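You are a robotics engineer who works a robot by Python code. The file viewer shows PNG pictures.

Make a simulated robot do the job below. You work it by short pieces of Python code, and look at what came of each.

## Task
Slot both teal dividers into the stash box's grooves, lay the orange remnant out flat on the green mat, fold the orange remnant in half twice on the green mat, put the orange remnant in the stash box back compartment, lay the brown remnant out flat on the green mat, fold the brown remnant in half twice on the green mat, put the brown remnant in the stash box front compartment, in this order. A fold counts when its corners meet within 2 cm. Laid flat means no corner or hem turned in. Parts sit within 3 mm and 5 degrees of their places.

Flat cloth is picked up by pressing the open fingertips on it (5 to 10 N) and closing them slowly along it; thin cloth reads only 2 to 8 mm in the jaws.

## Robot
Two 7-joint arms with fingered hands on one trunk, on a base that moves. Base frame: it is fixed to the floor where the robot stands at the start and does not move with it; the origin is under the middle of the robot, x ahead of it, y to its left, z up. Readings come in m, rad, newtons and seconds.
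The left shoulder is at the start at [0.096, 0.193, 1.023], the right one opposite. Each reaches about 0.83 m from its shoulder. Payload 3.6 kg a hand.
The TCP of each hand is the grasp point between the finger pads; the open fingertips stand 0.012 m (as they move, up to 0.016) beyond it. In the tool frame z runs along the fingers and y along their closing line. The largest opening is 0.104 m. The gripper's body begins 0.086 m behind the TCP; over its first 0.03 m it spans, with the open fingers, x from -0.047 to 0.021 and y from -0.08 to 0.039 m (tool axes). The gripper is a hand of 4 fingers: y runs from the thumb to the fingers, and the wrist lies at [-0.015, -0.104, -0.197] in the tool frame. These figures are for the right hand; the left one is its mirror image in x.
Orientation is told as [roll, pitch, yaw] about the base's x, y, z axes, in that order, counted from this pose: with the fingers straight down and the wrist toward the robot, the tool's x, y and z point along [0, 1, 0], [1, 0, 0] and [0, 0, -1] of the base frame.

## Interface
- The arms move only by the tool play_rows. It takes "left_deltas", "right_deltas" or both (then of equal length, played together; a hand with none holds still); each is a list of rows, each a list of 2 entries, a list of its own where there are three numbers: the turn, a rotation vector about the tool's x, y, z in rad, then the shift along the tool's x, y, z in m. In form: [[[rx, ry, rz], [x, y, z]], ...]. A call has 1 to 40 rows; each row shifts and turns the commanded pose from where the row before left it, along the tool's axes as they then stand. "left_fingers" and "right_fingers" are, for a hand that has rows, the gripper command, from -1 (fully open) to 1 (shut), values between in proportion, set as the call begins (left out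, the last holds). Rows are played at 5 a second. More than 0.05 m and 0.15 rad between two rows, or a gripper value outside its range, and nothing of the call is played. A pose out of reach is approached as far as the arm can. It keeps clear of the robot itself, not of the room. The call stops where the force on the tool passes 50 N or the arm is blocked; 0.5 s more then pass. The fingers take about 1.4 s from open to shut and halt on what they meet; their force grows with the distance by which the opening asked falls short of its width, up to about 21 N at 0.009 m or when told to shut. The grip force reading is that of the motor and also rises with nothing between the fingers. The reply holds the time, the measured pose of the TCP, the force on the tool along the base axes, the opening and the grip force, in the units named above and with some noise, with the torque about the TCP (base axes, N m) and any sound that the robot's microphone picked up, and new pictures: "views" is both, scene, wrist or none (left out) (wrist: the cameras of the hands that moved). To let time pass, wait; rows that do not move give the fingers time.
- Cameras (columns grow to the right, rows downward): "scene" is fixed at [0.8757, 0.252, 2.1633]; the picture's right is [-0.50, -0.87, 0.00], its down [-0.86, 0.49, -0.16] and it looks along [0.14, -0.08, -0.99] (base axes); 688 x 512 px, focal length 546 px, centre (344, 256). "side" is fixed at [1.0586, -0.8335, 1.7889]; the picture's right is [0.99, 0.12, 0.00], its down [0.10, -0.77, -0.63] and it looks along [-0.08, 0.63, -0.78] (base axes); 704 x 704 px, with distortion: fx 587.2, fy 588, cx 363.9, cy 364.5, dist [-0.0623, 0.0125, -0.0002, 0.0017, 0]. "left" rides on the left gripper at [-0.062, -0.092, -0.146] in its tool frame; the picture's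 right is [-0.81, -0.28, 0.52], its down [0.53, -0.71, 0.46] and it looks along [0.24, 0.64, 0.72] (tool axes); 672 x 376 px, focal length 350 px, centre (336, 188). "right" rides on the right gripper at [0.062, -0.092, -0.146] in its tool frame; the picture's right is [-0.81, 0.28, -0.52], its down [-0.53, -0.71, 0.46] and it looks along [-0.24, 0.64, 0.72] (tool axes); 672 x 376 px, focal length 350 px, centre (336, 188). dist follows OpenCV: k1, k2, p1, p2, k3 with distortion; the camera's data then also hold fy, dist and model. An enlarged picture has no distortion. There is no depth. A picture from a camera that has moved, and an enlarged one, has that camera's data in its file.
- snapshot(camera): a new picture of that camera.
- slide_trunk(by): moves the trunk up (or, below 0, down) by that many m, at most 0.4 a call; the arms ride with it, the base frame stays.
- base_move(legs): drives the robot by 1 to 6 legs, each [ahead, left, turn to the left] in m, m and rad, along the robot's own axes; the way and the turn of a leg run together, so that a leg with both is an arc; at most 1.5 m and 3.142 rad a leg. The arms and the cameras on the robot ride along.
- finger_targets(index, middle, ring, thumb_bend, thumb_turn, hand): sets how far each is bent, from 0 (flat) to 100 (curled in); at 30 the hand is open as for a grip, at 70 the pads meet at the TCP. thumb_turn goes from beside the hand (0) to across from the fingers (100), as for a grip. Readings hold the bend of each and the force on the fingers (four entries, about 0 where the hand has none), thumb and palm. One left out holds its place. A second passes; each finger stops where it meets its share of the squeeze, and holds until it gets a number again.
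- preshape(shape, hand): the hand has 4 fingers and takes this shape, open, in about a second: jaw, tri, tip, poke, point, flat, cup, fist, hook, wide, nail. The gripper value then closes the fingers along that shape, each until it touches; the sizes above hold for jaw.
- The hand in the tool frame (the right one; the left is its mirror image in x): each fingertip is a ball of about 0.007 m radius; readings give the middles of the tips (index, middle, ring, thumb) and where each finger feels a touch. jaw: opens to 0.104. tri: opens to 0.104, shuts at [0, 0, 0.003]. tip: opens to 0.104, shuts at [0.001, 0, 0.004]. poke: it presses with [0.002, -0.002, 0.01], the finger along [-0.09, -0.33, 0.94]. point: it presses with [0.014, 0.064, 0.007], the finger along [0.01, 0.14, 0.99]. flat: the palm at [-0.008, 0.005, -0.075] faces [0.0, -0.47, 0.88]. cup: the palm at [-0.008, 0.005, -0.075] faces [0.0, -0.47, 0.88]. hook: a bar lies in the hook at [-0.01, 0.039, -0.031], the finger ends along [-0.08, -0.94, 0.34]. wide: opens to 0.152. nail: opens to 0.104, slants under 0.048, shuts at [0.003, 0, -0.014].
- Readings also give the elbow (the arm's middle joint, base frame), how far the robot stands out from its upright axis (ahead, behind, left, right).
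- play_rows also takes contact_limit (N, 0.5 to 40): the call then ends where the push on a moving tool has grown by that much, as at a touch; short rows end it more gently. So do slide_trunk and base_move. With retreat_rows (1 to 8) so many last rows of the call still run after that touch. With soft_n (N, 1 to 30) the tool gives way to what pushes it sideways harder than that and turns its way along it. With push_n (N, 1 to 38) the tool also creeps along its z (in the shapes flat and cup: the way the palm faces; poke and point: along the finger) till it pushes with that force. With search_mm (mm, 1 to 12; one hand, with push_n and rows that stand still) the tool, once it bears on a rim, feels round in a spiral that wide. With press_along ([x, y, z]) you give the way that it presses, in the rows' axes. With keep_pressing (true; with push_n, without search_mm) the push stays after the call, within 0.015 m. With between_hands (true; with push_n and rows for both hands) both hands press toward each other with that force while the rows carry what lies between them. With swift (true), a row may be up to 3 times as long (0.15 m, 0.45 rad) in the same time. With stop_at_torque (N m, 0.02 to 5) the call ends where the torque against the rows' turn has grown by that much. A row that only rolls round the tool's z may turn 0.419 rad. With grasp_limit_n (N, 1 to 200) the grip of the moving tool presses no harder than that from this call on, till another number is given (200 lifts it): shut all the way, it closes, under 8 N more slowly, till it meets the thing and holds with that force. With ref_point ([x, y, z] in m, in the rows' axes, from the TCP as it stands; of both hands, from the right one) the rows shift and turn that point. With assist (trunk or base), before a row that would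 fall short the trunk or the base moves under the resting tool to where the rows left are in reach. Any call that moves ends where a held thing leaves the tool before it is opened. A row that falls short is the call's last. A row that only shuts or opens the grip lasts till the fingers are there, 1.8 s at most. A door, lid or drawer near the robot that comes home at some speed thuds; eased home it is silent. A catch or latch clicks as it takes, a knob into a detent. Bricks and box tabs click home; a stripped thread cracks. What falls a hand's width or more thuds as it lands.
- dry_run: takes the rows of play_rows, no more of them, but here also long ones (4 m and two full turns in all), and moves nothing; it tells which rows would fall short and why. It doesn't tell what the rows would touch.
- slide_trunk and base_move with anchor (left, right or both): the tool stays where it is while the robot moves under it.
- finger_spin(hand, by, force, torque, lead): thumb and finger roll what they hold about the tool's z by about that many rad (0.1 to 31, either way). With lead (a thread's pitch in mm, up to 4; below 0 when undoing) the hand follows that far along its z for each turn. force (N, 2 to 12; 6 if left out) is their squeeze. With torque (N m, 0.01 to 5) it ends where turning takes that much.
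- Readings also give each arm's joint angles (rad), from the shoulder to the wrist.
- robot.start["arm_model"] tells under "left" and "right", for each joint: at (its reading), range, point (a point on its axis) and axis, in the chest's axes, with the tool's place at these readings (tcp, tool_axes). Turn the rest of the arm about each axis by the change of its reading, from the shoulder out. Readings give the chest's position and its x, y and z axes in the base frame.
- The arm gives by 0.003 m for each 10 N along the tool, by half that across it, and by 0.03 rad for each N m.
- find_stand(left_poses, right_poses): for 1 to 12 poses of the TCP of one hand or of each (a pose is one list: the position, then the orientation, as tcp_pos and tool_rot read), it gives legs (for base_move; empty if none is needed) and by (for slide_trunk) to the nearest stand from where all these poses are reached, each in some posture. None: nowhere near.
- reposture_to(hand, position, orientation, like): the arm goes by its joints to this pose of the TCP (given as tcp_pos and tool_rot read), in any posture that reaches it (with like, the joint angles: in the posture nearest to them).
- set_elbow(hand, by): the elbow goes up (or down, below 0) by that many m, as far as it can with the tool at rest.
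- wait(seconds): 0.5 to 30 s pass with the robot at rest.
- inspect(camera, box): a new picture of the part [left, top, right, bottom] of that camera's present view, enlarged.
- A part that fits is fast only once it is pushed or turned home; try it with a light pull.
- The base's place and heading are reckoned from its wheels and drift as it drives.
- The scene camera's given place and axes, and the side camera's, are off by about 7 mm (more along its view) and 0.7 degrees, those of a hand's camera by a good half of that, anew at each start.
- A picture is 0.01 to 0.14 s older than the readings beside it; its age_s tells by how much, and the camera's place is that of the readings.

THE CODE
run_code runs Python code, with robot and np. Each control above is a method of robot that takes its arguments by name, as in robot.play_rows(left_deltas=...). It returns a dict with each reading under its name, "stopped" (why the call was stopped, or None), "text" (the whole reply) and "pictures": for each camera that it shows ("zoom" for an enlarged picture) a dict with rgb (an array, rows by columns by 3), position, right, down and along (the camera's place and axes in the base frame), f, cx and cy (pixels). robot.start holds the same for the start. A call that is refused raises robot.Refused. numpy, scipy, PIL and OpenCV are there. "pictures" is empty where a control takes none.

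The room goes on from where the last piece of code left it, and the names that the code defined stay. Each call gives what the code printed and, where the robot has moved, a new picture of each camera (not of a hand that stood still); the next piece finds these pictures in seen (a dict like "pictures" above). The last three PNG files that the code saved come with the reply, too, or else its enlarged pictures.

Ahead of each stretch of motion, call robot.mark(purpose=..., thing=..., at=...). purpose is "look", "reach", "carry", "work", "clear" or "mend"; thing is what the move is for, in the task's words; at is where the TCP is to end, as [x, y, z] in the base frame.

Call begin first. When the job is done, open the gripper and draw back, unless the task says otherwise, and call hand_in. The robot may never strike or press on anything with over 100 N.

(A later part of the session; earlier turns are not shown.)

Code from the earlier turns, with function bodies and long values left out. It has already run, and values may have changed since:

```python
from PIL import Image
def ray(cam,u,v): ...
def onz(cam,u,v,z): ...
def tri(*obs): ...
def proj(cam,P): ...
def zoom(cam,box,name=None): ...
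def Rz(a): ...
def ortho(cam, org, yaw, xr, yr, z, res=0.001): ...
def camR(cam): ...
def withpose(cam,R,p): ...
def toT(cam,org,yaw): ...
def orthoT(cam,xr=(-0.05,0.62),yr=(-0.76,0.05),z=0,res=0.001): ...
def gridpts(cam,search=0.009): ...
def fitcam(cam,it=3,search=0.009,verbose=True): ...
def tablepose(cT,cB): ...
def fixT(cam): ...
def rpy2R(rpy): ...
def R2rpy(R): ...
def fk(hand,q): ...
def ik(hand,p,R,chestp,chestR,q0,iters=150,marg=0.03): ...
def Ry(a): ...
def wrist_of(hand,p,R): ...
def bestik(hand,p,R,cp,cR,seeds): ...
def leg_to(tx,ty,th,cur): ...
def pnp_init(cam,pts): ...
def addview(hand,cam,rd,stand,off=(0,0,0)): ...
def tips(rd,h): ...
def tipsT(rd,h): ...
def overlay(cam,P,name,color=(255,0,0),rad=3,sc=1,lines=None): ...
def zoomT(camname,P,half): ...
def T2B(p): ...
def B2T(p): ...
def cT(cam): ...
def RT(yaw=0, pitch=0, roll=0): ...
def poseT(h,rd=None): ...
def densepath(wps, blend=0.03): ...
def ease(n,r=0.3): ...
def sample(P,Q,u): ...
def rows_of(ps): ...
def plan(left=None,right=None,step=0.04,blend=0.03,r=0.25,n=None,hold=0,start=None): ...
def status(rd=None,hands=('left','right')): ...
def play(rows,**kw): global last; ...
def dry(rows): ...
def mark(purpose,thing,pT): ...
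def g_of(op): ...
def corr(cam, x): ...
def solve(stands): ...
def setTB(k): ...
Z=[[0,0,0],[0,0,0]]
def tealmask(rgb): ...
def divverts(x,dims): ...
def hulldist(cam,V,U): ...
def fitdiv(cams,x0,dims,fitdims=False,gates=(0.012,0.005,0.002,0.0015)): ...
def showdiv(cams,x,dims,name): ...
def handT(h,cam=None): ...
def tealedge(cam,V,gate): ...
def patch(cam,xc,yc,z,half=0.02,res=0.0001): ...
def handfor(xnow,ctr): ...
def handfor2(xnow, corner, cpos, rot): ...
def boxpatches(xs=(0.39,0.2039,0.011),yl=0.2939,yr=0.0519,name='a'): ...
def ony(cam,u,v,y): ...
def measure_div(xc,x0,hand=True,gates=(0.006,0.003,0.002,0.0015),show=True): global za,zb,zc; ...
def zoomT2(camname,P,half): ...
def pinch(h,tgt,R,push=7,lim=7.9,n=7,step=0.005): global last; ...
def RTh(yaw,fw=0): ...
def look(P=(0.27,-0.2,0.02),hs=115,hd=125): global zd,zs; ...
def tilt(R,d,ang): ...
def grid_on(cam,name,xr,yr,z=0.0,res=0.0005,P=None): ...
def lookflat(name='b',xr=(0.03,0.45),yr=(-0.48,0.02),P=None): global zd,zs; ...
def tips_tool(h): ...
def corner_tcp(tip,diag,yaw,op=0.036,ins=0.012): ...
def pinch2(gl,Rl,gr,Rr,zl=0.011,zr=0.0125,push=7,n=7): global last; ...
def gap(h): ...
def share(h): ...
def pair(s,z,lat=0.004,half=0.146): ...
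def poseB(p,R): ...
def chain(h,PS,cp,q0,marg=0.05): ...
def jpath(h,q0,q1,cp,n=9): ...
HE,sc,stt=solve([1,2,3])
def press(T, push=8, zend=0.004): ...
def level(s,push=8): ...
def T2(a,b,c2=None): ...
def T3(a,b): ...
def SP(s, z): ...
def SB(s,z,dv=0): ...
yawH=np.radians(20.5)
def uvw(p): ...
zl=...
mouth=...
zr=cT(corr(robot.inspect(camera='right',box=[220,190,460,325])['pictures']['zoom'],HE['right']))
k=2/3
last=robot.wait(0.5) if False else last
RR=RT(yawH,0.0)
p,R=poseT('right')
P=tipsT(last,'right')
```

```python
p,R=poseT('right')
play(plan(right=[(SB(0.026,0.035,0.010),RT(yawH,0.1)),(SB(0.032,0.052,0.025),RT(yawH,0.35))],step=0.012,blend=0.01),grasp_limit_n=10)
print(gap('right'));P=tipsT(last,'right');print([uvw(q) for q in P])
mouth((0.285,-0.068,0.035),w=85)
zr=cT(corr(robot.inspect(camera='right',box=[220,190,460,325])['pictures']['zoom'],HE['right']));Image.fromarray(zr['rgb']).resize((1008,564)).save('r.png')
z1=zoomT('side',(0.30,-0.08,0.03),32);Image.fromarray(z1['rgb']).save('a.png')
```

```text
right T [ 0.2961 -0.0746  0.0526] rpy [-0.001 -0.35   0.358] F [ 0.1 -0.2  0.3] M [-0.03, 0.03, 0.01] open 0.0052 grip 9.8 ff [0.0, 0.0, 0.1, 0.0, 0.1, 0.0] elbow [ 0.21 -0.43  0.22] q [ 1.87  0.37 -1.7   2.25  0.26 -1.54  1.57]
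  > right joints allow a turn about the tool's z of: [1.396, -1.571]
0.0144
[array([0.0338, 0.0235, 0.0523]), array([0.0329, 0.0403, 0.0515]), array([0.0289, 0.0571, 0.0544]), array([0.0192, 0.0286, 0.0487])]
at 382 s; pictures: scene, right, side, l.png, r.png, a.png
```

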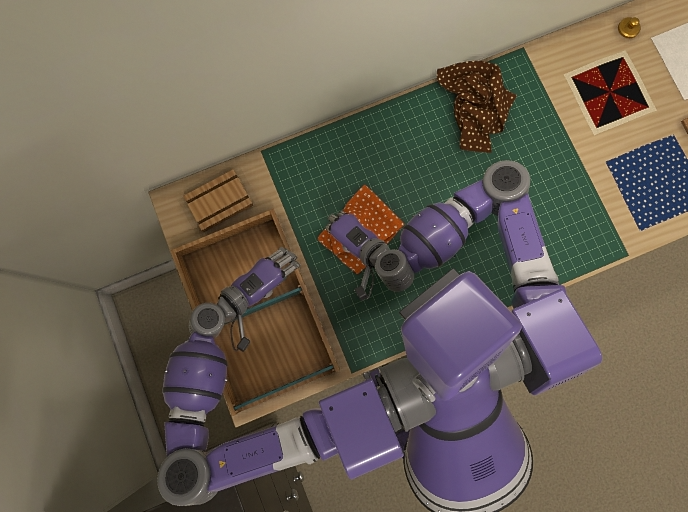

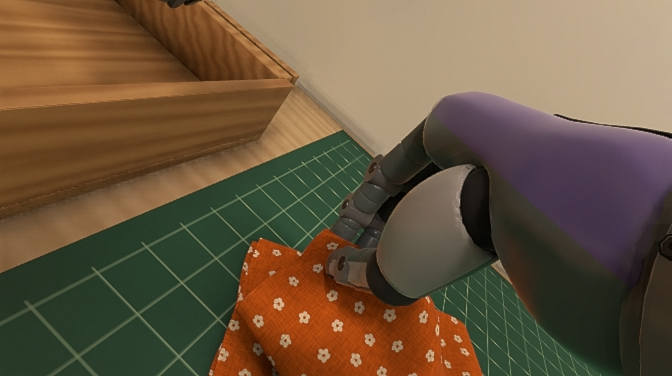

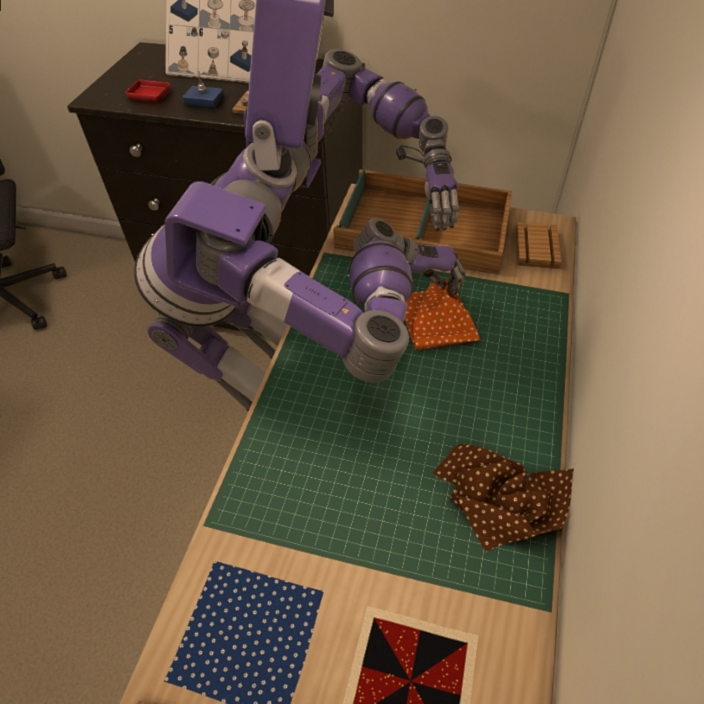

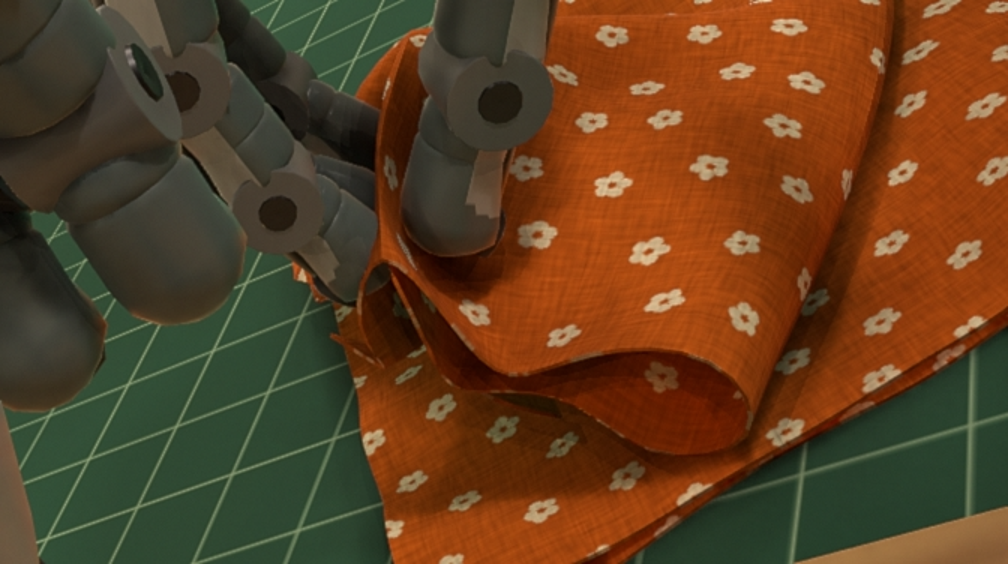

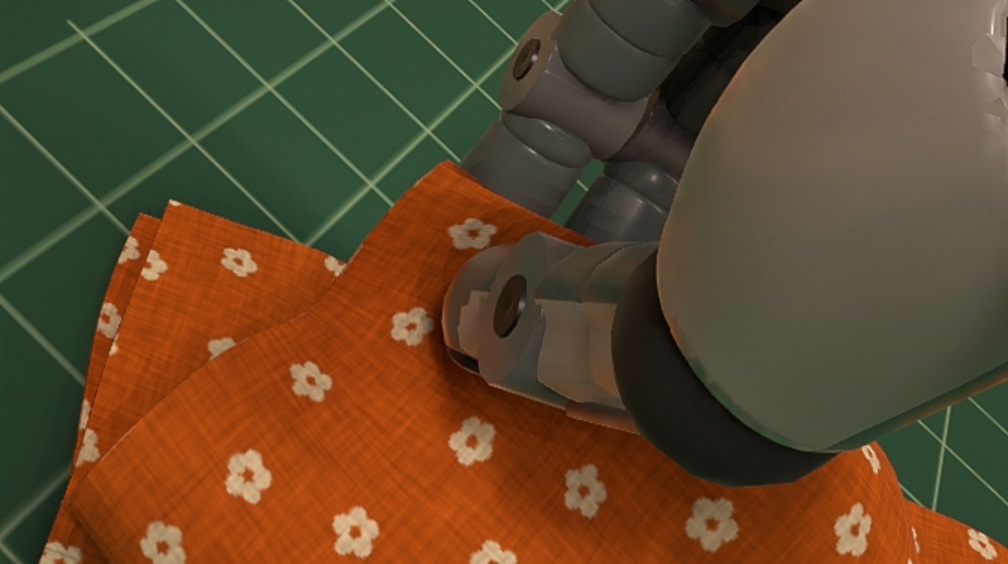

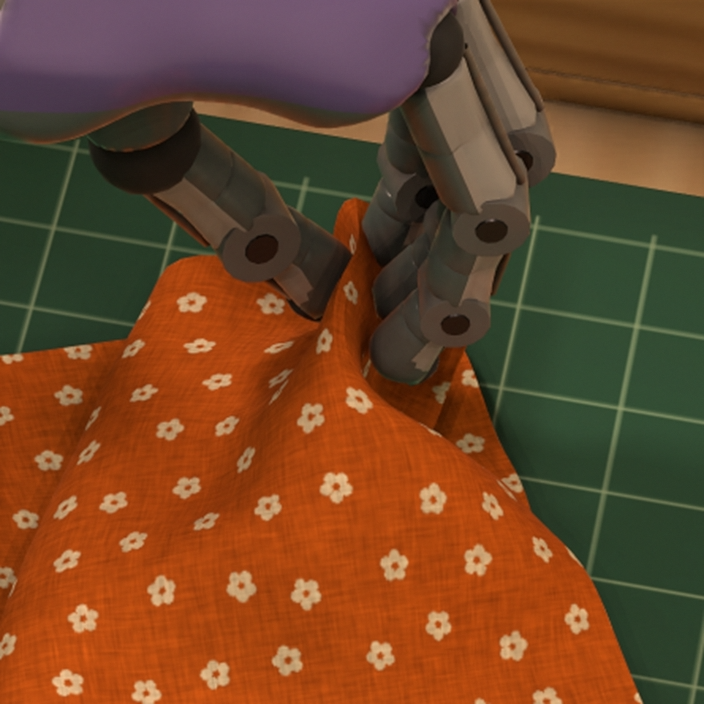

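```python
play(plan(right=[(SB(0.028,0.046,0.048),RT(yawH,0.45)),(SB(0.024,0.033,0.050),RT(yawH,0.45))],step=0.01,blend=0.008))
mouth((0.30,-0.06,0.025),w=85)
z1=zoomT('side',(0.31,-0.07,0.02),28);Image.fromarray(z1['rgb']).save('a.png')
z2=zoomT('scene',(0.31,-0.07,0.02),30);Image.fromarray(z2['rgb']).save('b.png')
```

```text
right T [ 0.3194 -0.0615  0.0325] rpy [ 0.005 -0.449  0.354] F [ 0.7  0.3 -1.3] M [0.0, -0.01, 0.01] open 0.0052 grip 10.0 ff [0.0, 0.0, 0.0, 0.0, 0.0, 0.0] elbow [ 0.21 -0.42  0.2 ] q [ 1.82  0.34 -1.76  2.15  0.07 -1.47  1.61]
  > right joints allow a turn about the tool's z of: [0.698, -4.189]
at 384 s; pictures: scene, right, side, l.png, a.png, b.png
```

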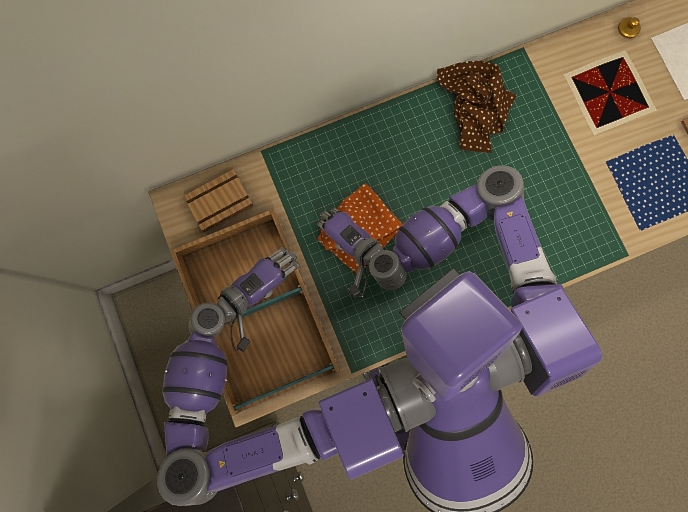

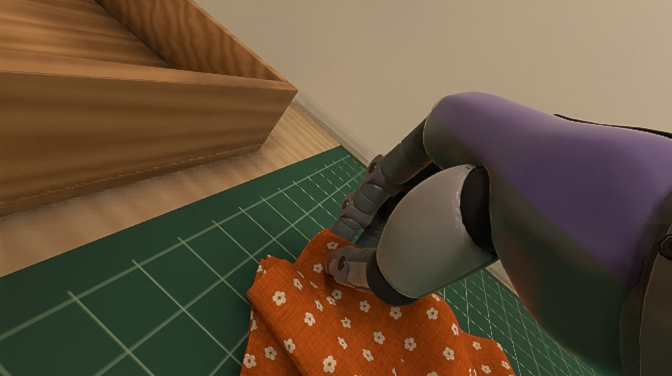

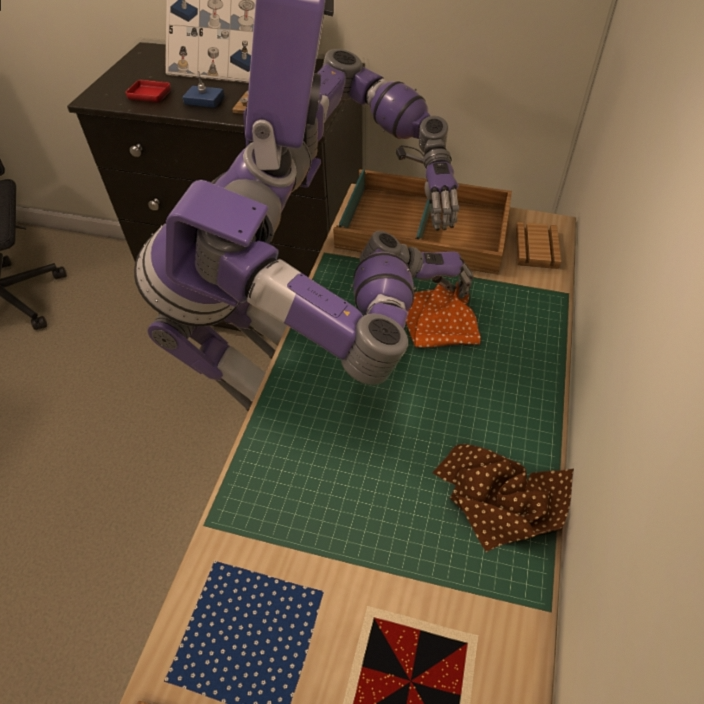

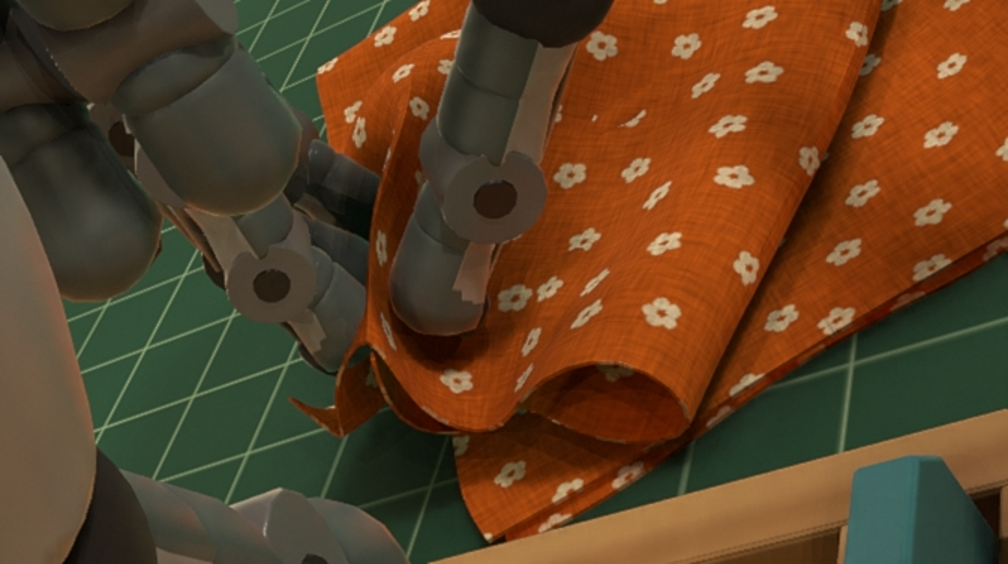

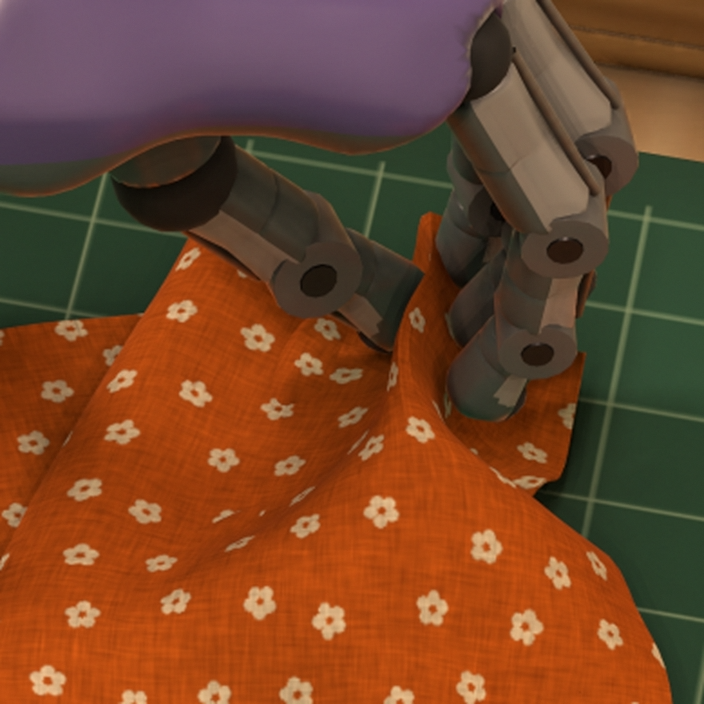

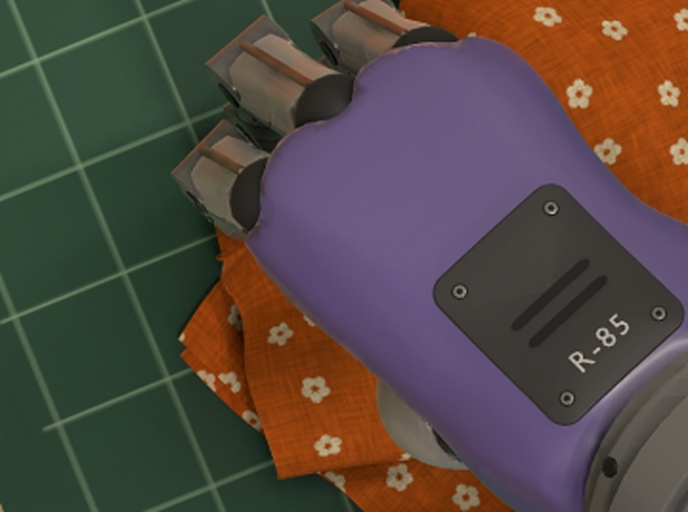

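```python
play(plan(right=[(SB(0.028,0.052,0.044),RT(yawH,0.45)),(SB(0.026,0.052,0.032),RT(yawH,0.48)),(SB(0.022,0.032,0.032),RT(yawH,0.5)),(SB(0.021,0.024,0.025),RT(yawH,0.5))],step=0.008,blend=0.008))
mouth((0.28,-0.06,0.02),w=85)
z1=zoomT('side',(0.29,-0.07,0.02),32);Image.fromarray(z1['rgb']).save('a.png')
zr=cT(corr(robot.inspect(camera='right',box=[200,220,440,355])['pictures']['zoom'],HE['right']));Image.fromarray(zr['rgb']).resize((1008,564)).save('r.png')
```

```text
right T [ 0.2941 -0.0657  0.0245] rpy [-0.003 -0.499  0.362] F [-0.3  0.7  1.1] M [-0.03, 0.02, 0.0] open 0.0052 grip 9.9 ff [0.1, 0.0, 0.0, 0.0, 0.0, 0.0] elbow [ 0.21 -0.42  0.19] q [ 1.78  0.34 -1.83  2.22 -0.06 -1.56  1.66]
  > right joints allow a turn about the tool's z of: [1.396, -4.189]
at 387 s; pictures: scene, right, side, l.png, a.png, r.png
```

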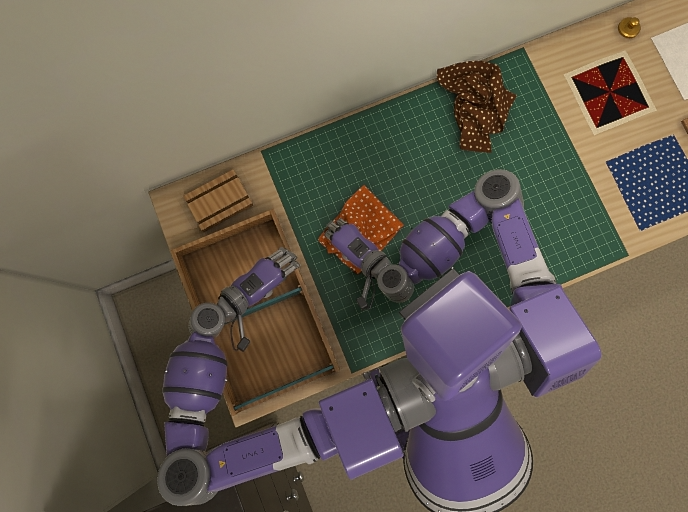

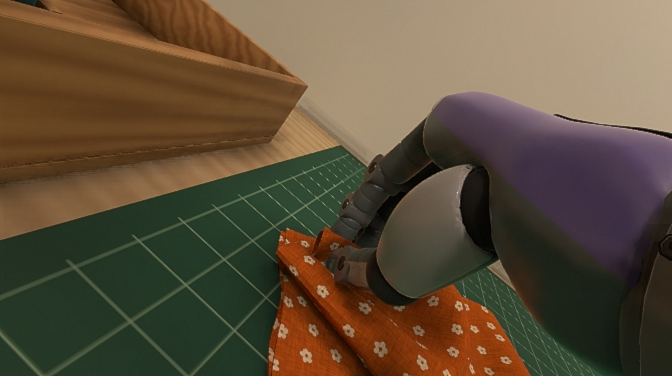

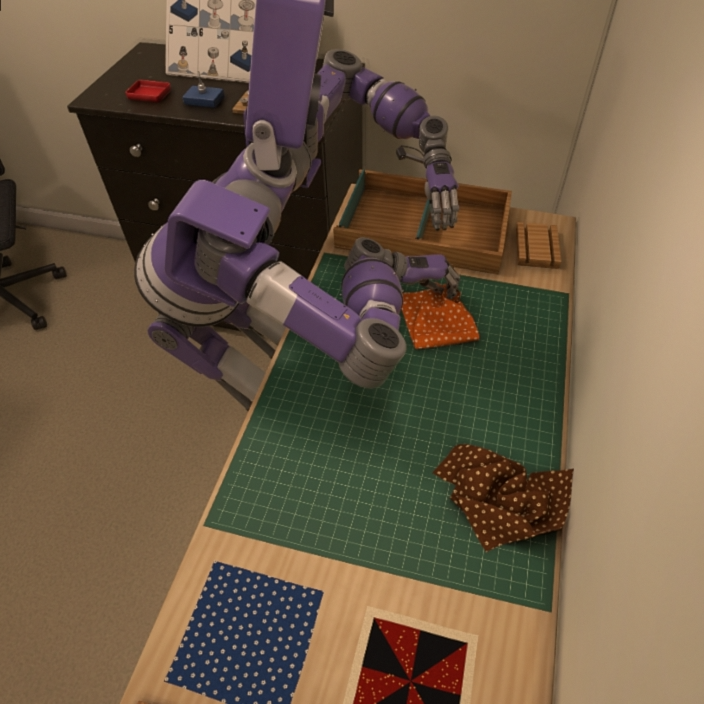

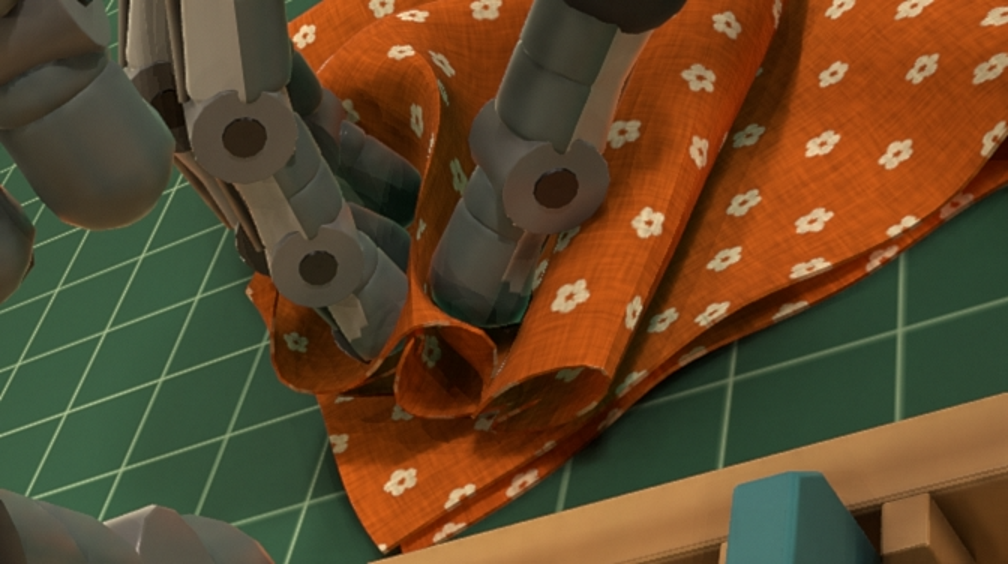

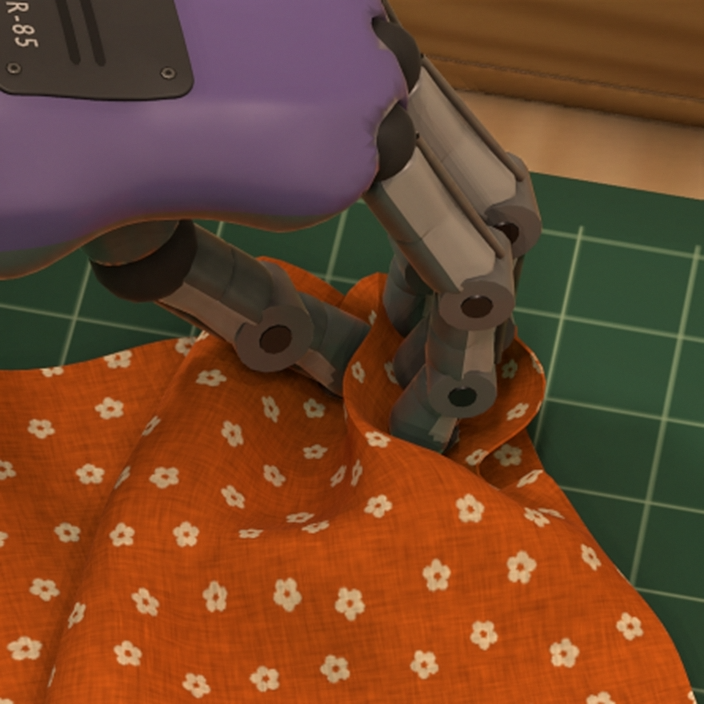

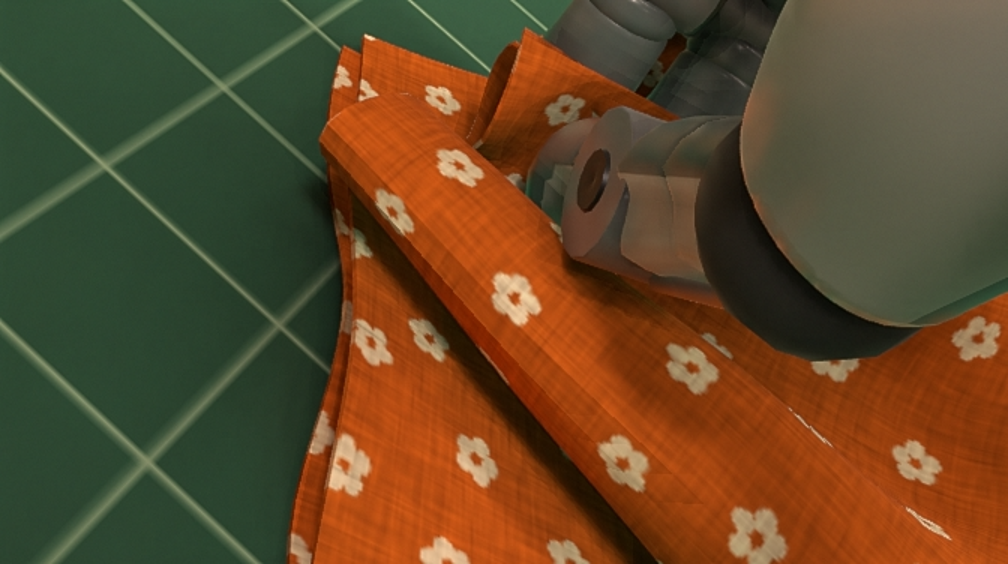

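```python
play(plan(right=[(SB(0.021,0.021,0.038),RT(yawH,0.3))],n=5,r=0),right_fingers=g_of(0.026))
mouth((0.28,-0.06,0.02),w=85,name='c.png')
play(plan(right=[(SB(0.022,0.045,0.036),RT(yawH,0.2)),(SB(0.026,0.062,0.0),RT(yawH,0.05))],step=0.014,blend=0.01))
mouth((0.28,-0.06,0.02),w=85)
zr=cT(corr(robot.inspect(camera='right',box=[170,170,470,376])['pictures']['zoom'],HE['right']));Image.fromarray(zr['rgb']).resize((1008,564)).save('r.png')
```

```text
right T [ 0.3046 -0.0629  0.0212] rpy [ 0.004 -0.301  0.355] F [-0.2 -0.4  1.9] M [-0.02, 0.08, 0.03] open 0.0271 grip 0.1 ff [0.0, 0.0, 0.1, 0.0, 0.0, 0.0] elbow [ 0.21 -0.42  0.2 ] q [ 1.83  0.33 -1.71  2.14  0.26 -1.48  1.56]
  > right joints allow a turn about the tool's z of: [0.698, -1.396]
right T [ 0.2725 -0.079   0.0608] rpy [-0.002 -0.048  0.358] F [0.9 0.  0.6] M [0.02, 0.0, -0.04] open 0.0263 grip 0.1 ff [0.0, 0.0, 0.1, 0.0, 0.0, 0.0] elbow [ 0.22 -0.42  0.24] q [ 1.94  0.33 -1.55  2.18  0.71 -1.57  1.46]
  > right joints allow a turn about the tool's z of: [1.571, -4.189]
at 390 s; pictures: scene, right, side, c.png, l.png, r.png
```

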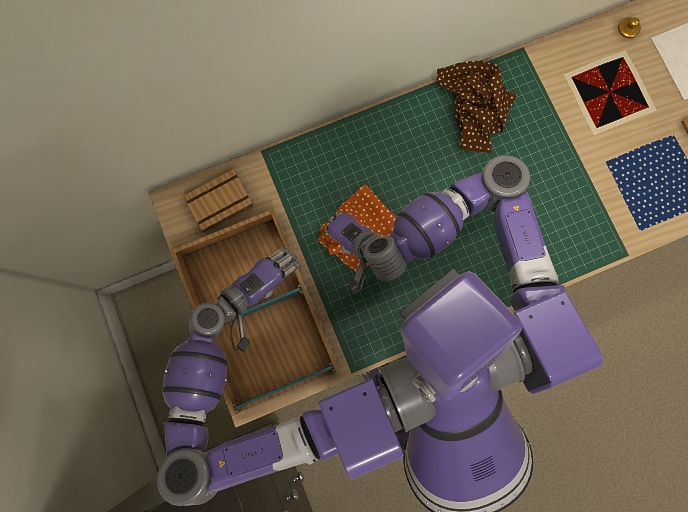

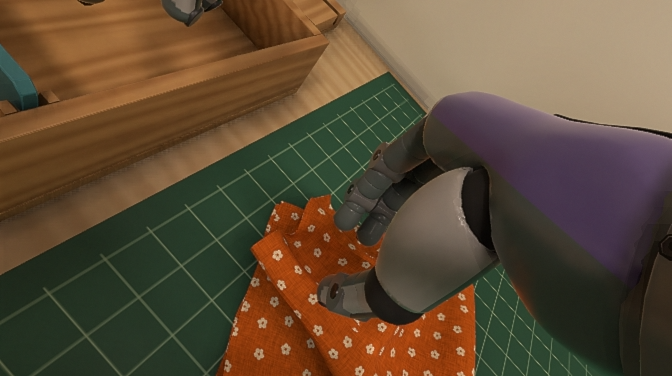

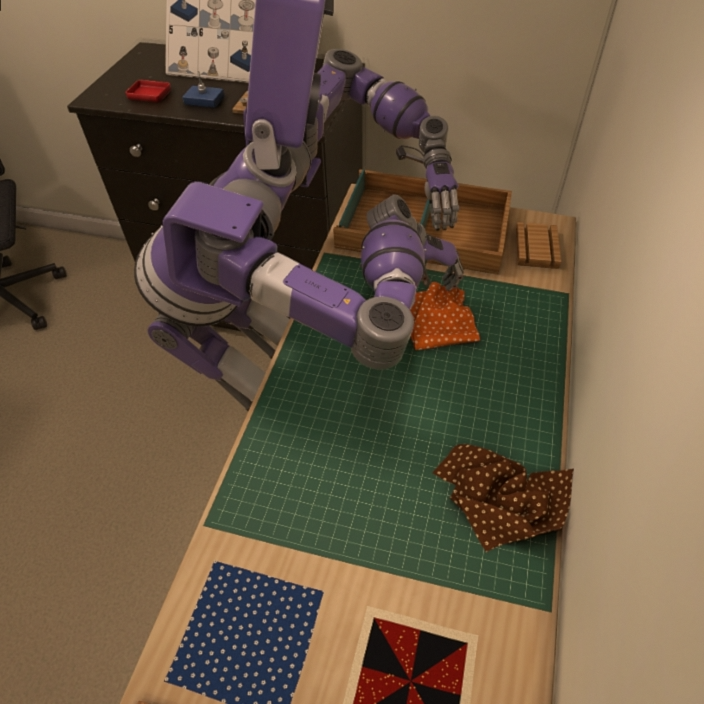

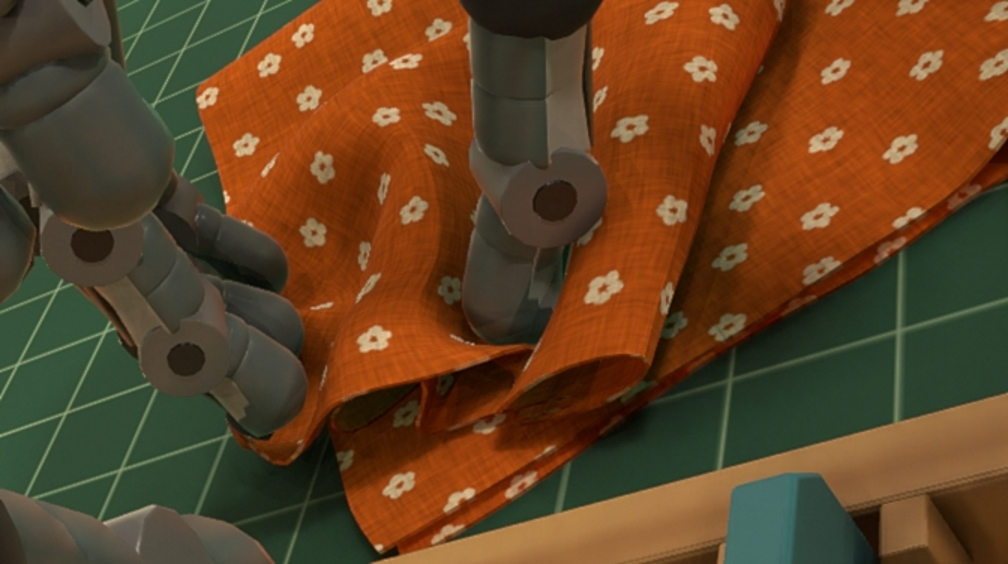

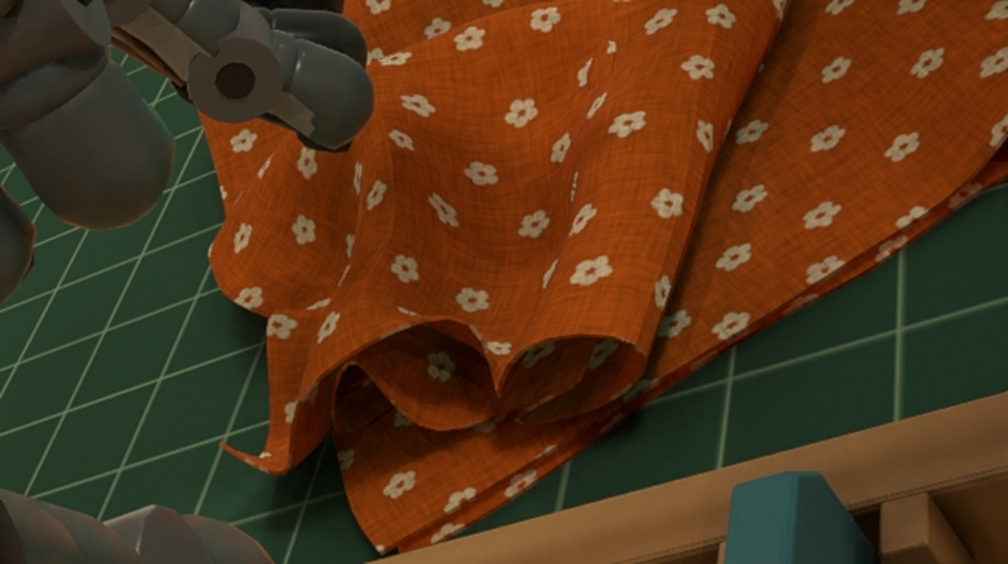

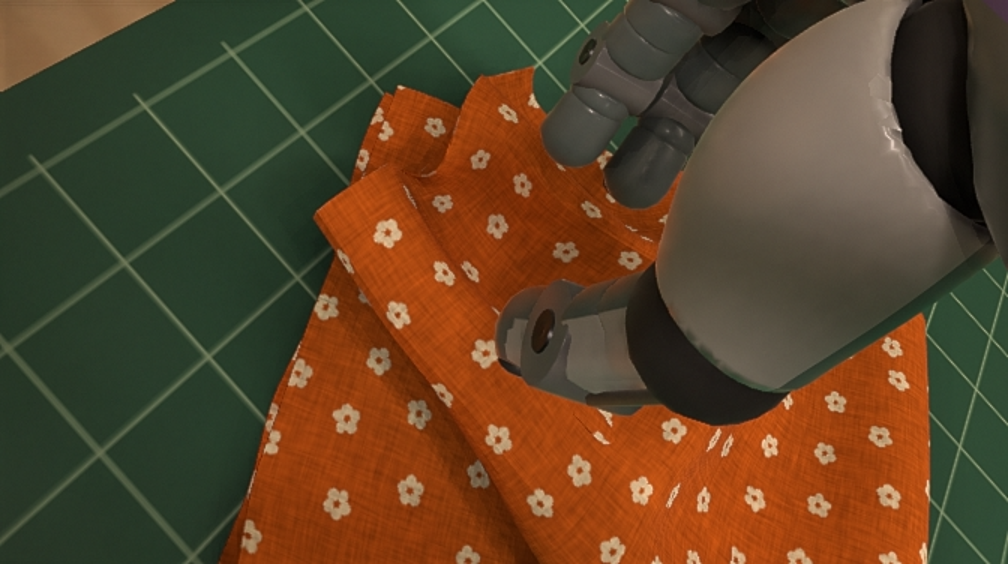

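```python
k=2/3
for nm,obs in dict(Eloop=[(zl,645*k,352*k),(zr,316*k,217*k)],
  looptop=[(zl,545*k,338*k),(zr,387*k,165*k)],
  dip=[(zl,497*k,396*k),(zr,415*k,205*k)],
  Btip=[(zl,221*k,445*k),(zr,532*k,68*k)],
  fl1=[(zl,590*k,270*k),(zr,387*k,233*k)],
  fl2=[(zl,667*k,203*k),(zr,398*k,314*k)],
  fl3=[(zl,697*k,67*k),(zr,497*k,438*k)],
  basec=[(zl,385*k,551*k),(zr,398*k,86*k)],
  ).items():
    p,e=tri(*obs);print(nm,p,uvw(p),e)
cr=handT('right');grid_on(cr,'c',(0.18,0.36),(-0.2,0.0),0.02,res=0.0003)
```

```text
Eloop [ 0.2597 -0.0436  0.0134] [ 0.0011 -0.0123  0.0134] [0.0014, 0.0014]
looptop [ 0.2745 -0.0454  0.0207] [ 0.0143 -0.0054  0.0207] [0.0035, 0.0035]
dip [ 0.29   -0.0561  0.0037] [0.025  0.01   0.0037] [0.0009, 0.0009]
Btip [ 0.3368 -0.0503  0.0155] [0.0709 0.021  0.0155] [0.001, 0.001]
fl1 [ 0.2658 -0.0563  0.0209] [0.0024 0.0017 0.0209] [0.0011, 0.0011]
fl2 [ 0.2563 -0.0702  0.0186] [-0.0115  0.0114  0.0186] [0.0012, 0.0012]
fl3 [ 0.2533 -0.1021  0.0208] [-0.0254  0.0402  0.0208] [0.001, 0.001]
basec [ 0.3085 -0.0307  0.0022] [ 0.0513 -0.0073  0.0022] [0.0015, 0.0015]
at 390 s; pictures: c.png
```

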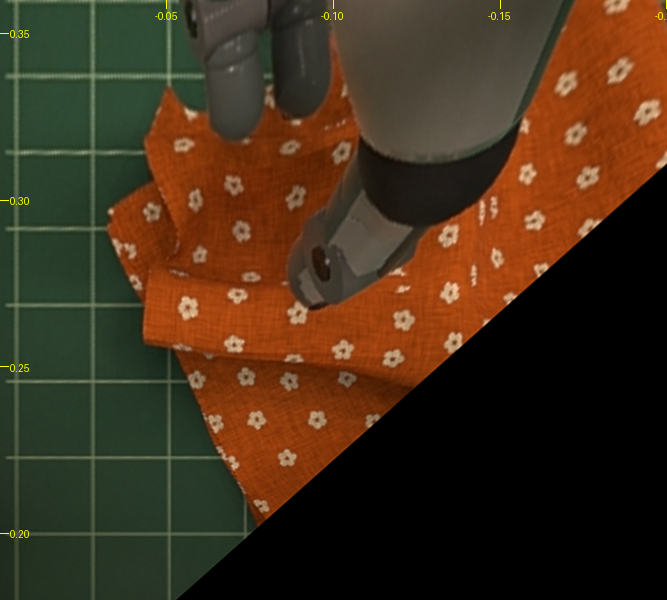

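```python
RR=RT(0.08,-0.03)
g=(0.2635,-0.062)
rows=plan(right=[((g[0],g[1],0.05),RR),((g[0],g[1],0.028),RR)],step=0.012,blend=0.008)
d=robot.dry_run(**rows);print(d['text'].split('\n')[0:1])
mark('mend','orange remnant',(g[0],g[1],0.017))
play(rows,right_fingers=g_of(0.03))
play(plan(right=[((g[0],g[1],0.0165),RR)],step=0.004,r=0),contact_limit=2)
print(tipsT(last,'right'))
mouth((0.26,-0.06,0.015),w=80)
```

```text
['every row is in reach']
right T [ 0.2652 -0.0634  0.0278] rpy [-0.005  0.028  0.082] F [-0.2 -0.5  0.3] M [0.0, -0.04, 0.0] open 0.0296 grip 0.0 ff [0.0, 0.0, 0.0, 0.0, 0.0, 0.0] elbow [ 0.22 -0.37  0.22] q [ 1.87  0.18 -1.58  2.05  0.71 -1.76  1.71]
  > right joints allow a turn about the tool's z of: [1.396, -4.189]
STOPPED: stopped in row 3 (right hand): the force on the tool changed by as much as was asked; the commanded pose now lies on the row's line, as far along as the tool got
right T [ 0.2615 -0.0618  0.0176] rpy [0.005 0.027 0.075] F [0.4 0.5 0.7] M [-0.01, -0.06, 0.04] open 0.0304 grip 0.0 ff [0.0, 0.0, 0.0, 0.0, 0.0, 0.0] elbow [ 0.22 -0.37  0.21] q [ 1.85  0.18 -1.59  2.05  0.68 -1.75  1.72]
  > right joints allow a turn about the tool's z of: [1.222, -4.014]
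  > stopped in row 3 (right hand): the force on the tool changed by as much as was asked; the commanded pose now lies on the row's line, as far along as the tool got
[[ 0.2827 -0.0542  0.0132]
 [ 0.2853 -0.0718  0.0131]
 [ 0.2867 -0.0873  0.016 ]
 [ 0.2393 -0.0635  0.0146]]
at 395 s; pictures: scene, right, side, l.png
```

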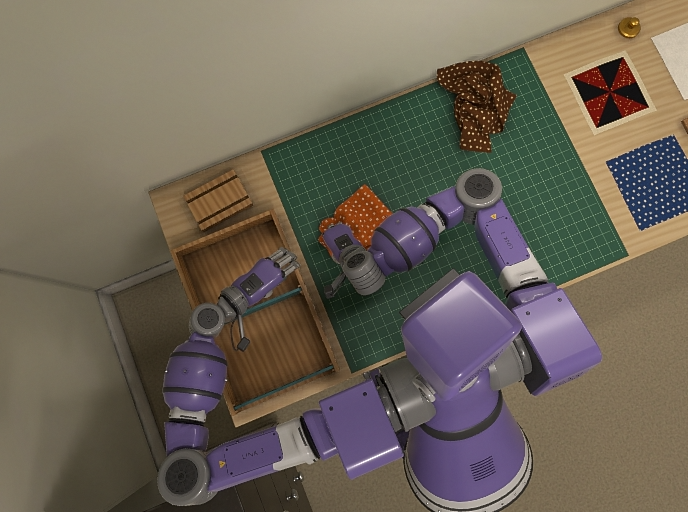

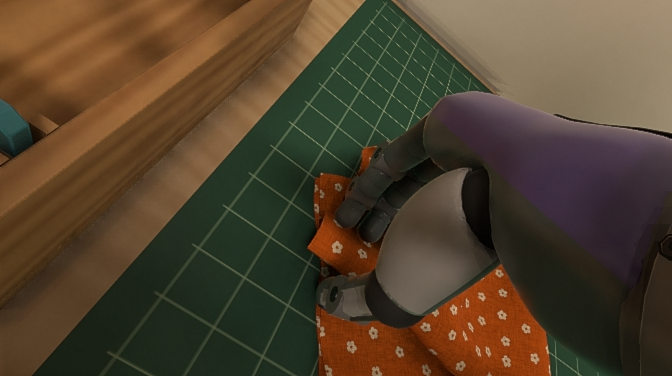

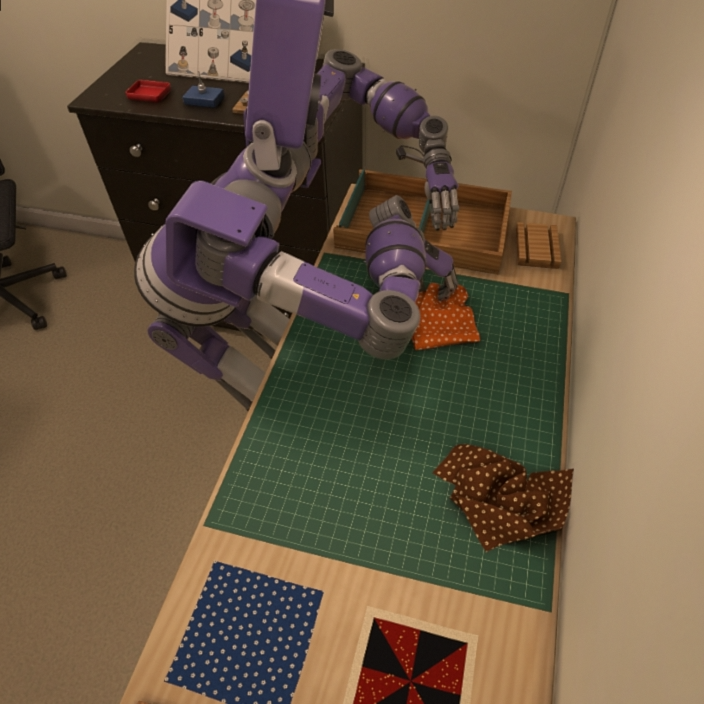

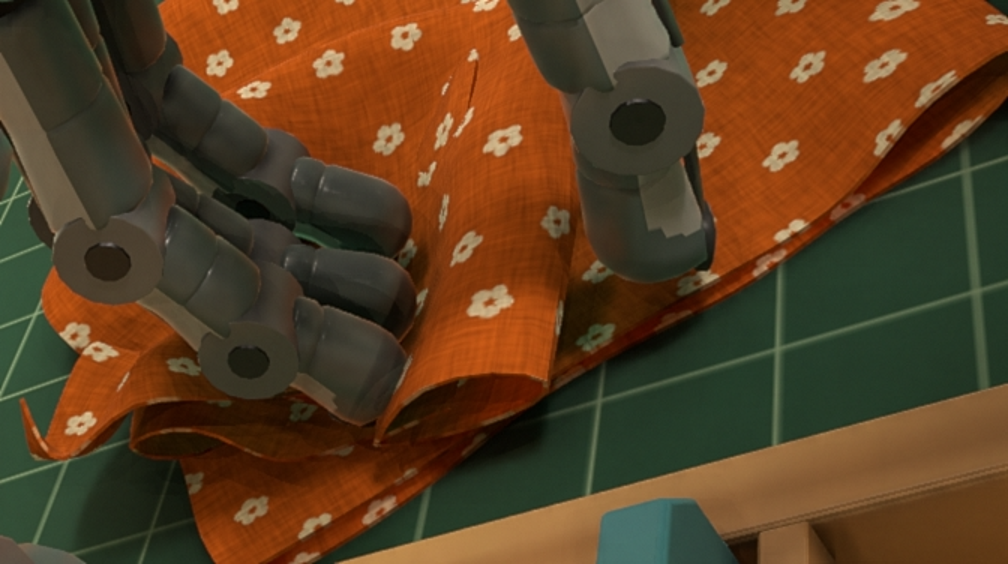

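```python
RR=RT(0.08,0.02)
p,R=poseT('right')
play(plan(right=[((p[0]+0.001,p[1],p[2]-0.0015),RR)],n=2,r=0))
play({'right_deltas':[[[0,0,0],[0,0.012/6,0]]]*6+[Z]*4},right_fingers=1,grasp_limit_n=7.9)
print(gap('right'))
if gap('right')>0.011:
    p,R=poseT('right')
    play(plan(right=[((p[0]-0.004,p[1]-0.001,0.030),RR),((p[0]-0.035,p[1]-0.012,0.036),RT(0.2,-0.1))],step=0.01,blend=0.01),grasp_limit_n=10)
    print(gap('right'))
mouth((0.26,-0.06,0.015),w=100)
z1=zoomT('side',(0.28,-0.10,0.02),50);Image.fromarray(z1['rgb']).save('a.png')
zr=cT(corr(robot.inspect(camera='right',box=[170,120,500,376])['pictures']['zoom'],HE['right']));Image.fromarray(zr['rgb']).resize((1008,564)).save('r.png')
```

```text
right T [ 0.2632 -0.0594  0.0167] rpy [-0.003 -0.018  0.084] F [-0.   0.2  0. ] M [-0.03, 0.01, 0.0] open 0.0298 grip 0.2 ff [0.0, 0.1, 0.0, 0.0, 0.0, 0.0] elbow [ 0.22 -0.37  0.21] q [ 1.85  0.17 -1.62  2.07  0.63 -1.76  1.74]
  > right joints allow a turn about the tool's z of: [1.222, -4.014]
right T [ 0.2742 -0.0599  0.0173] rpy [-0.001 -0.017  0.084] F [ 0.1 -0.3  0.8] M [0.02, -0.01, -0.04] open 0.0 grip 7.4 ff [0.2, 0.0, 0.0, 0.0, 0.1, 0.0] elbow [ 0.22 -0.37  0.21] q [ 1.85  0.18 -1.61  2.03  0.63 -1.73  1.7 ]
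  > right joints allow a turn about the tool's z of: [1.222, -4.014]
0.0144
right T [ 0.2411 -0.0715  0.0364] rpy [-0.003  0.101  0.198] F [ 0.5 -0.4  0.1] M [-0.02, -0.02, -0.02] open 0.0 grip 9.9 ff [0.0, 0.0, 0.0, 0.1, 0.0, 0.0] elbow [ 0.22 -0.39  0.21] q [ 1.86  0.22 -1.53  2.13  0.79 -1.74  1.61]
  > right joints allow a turn about the tool's z of: [1.571, -4.189]
0.0137
at 400 s; pictures: scene, right, side, l.png, a.png, r.png
```

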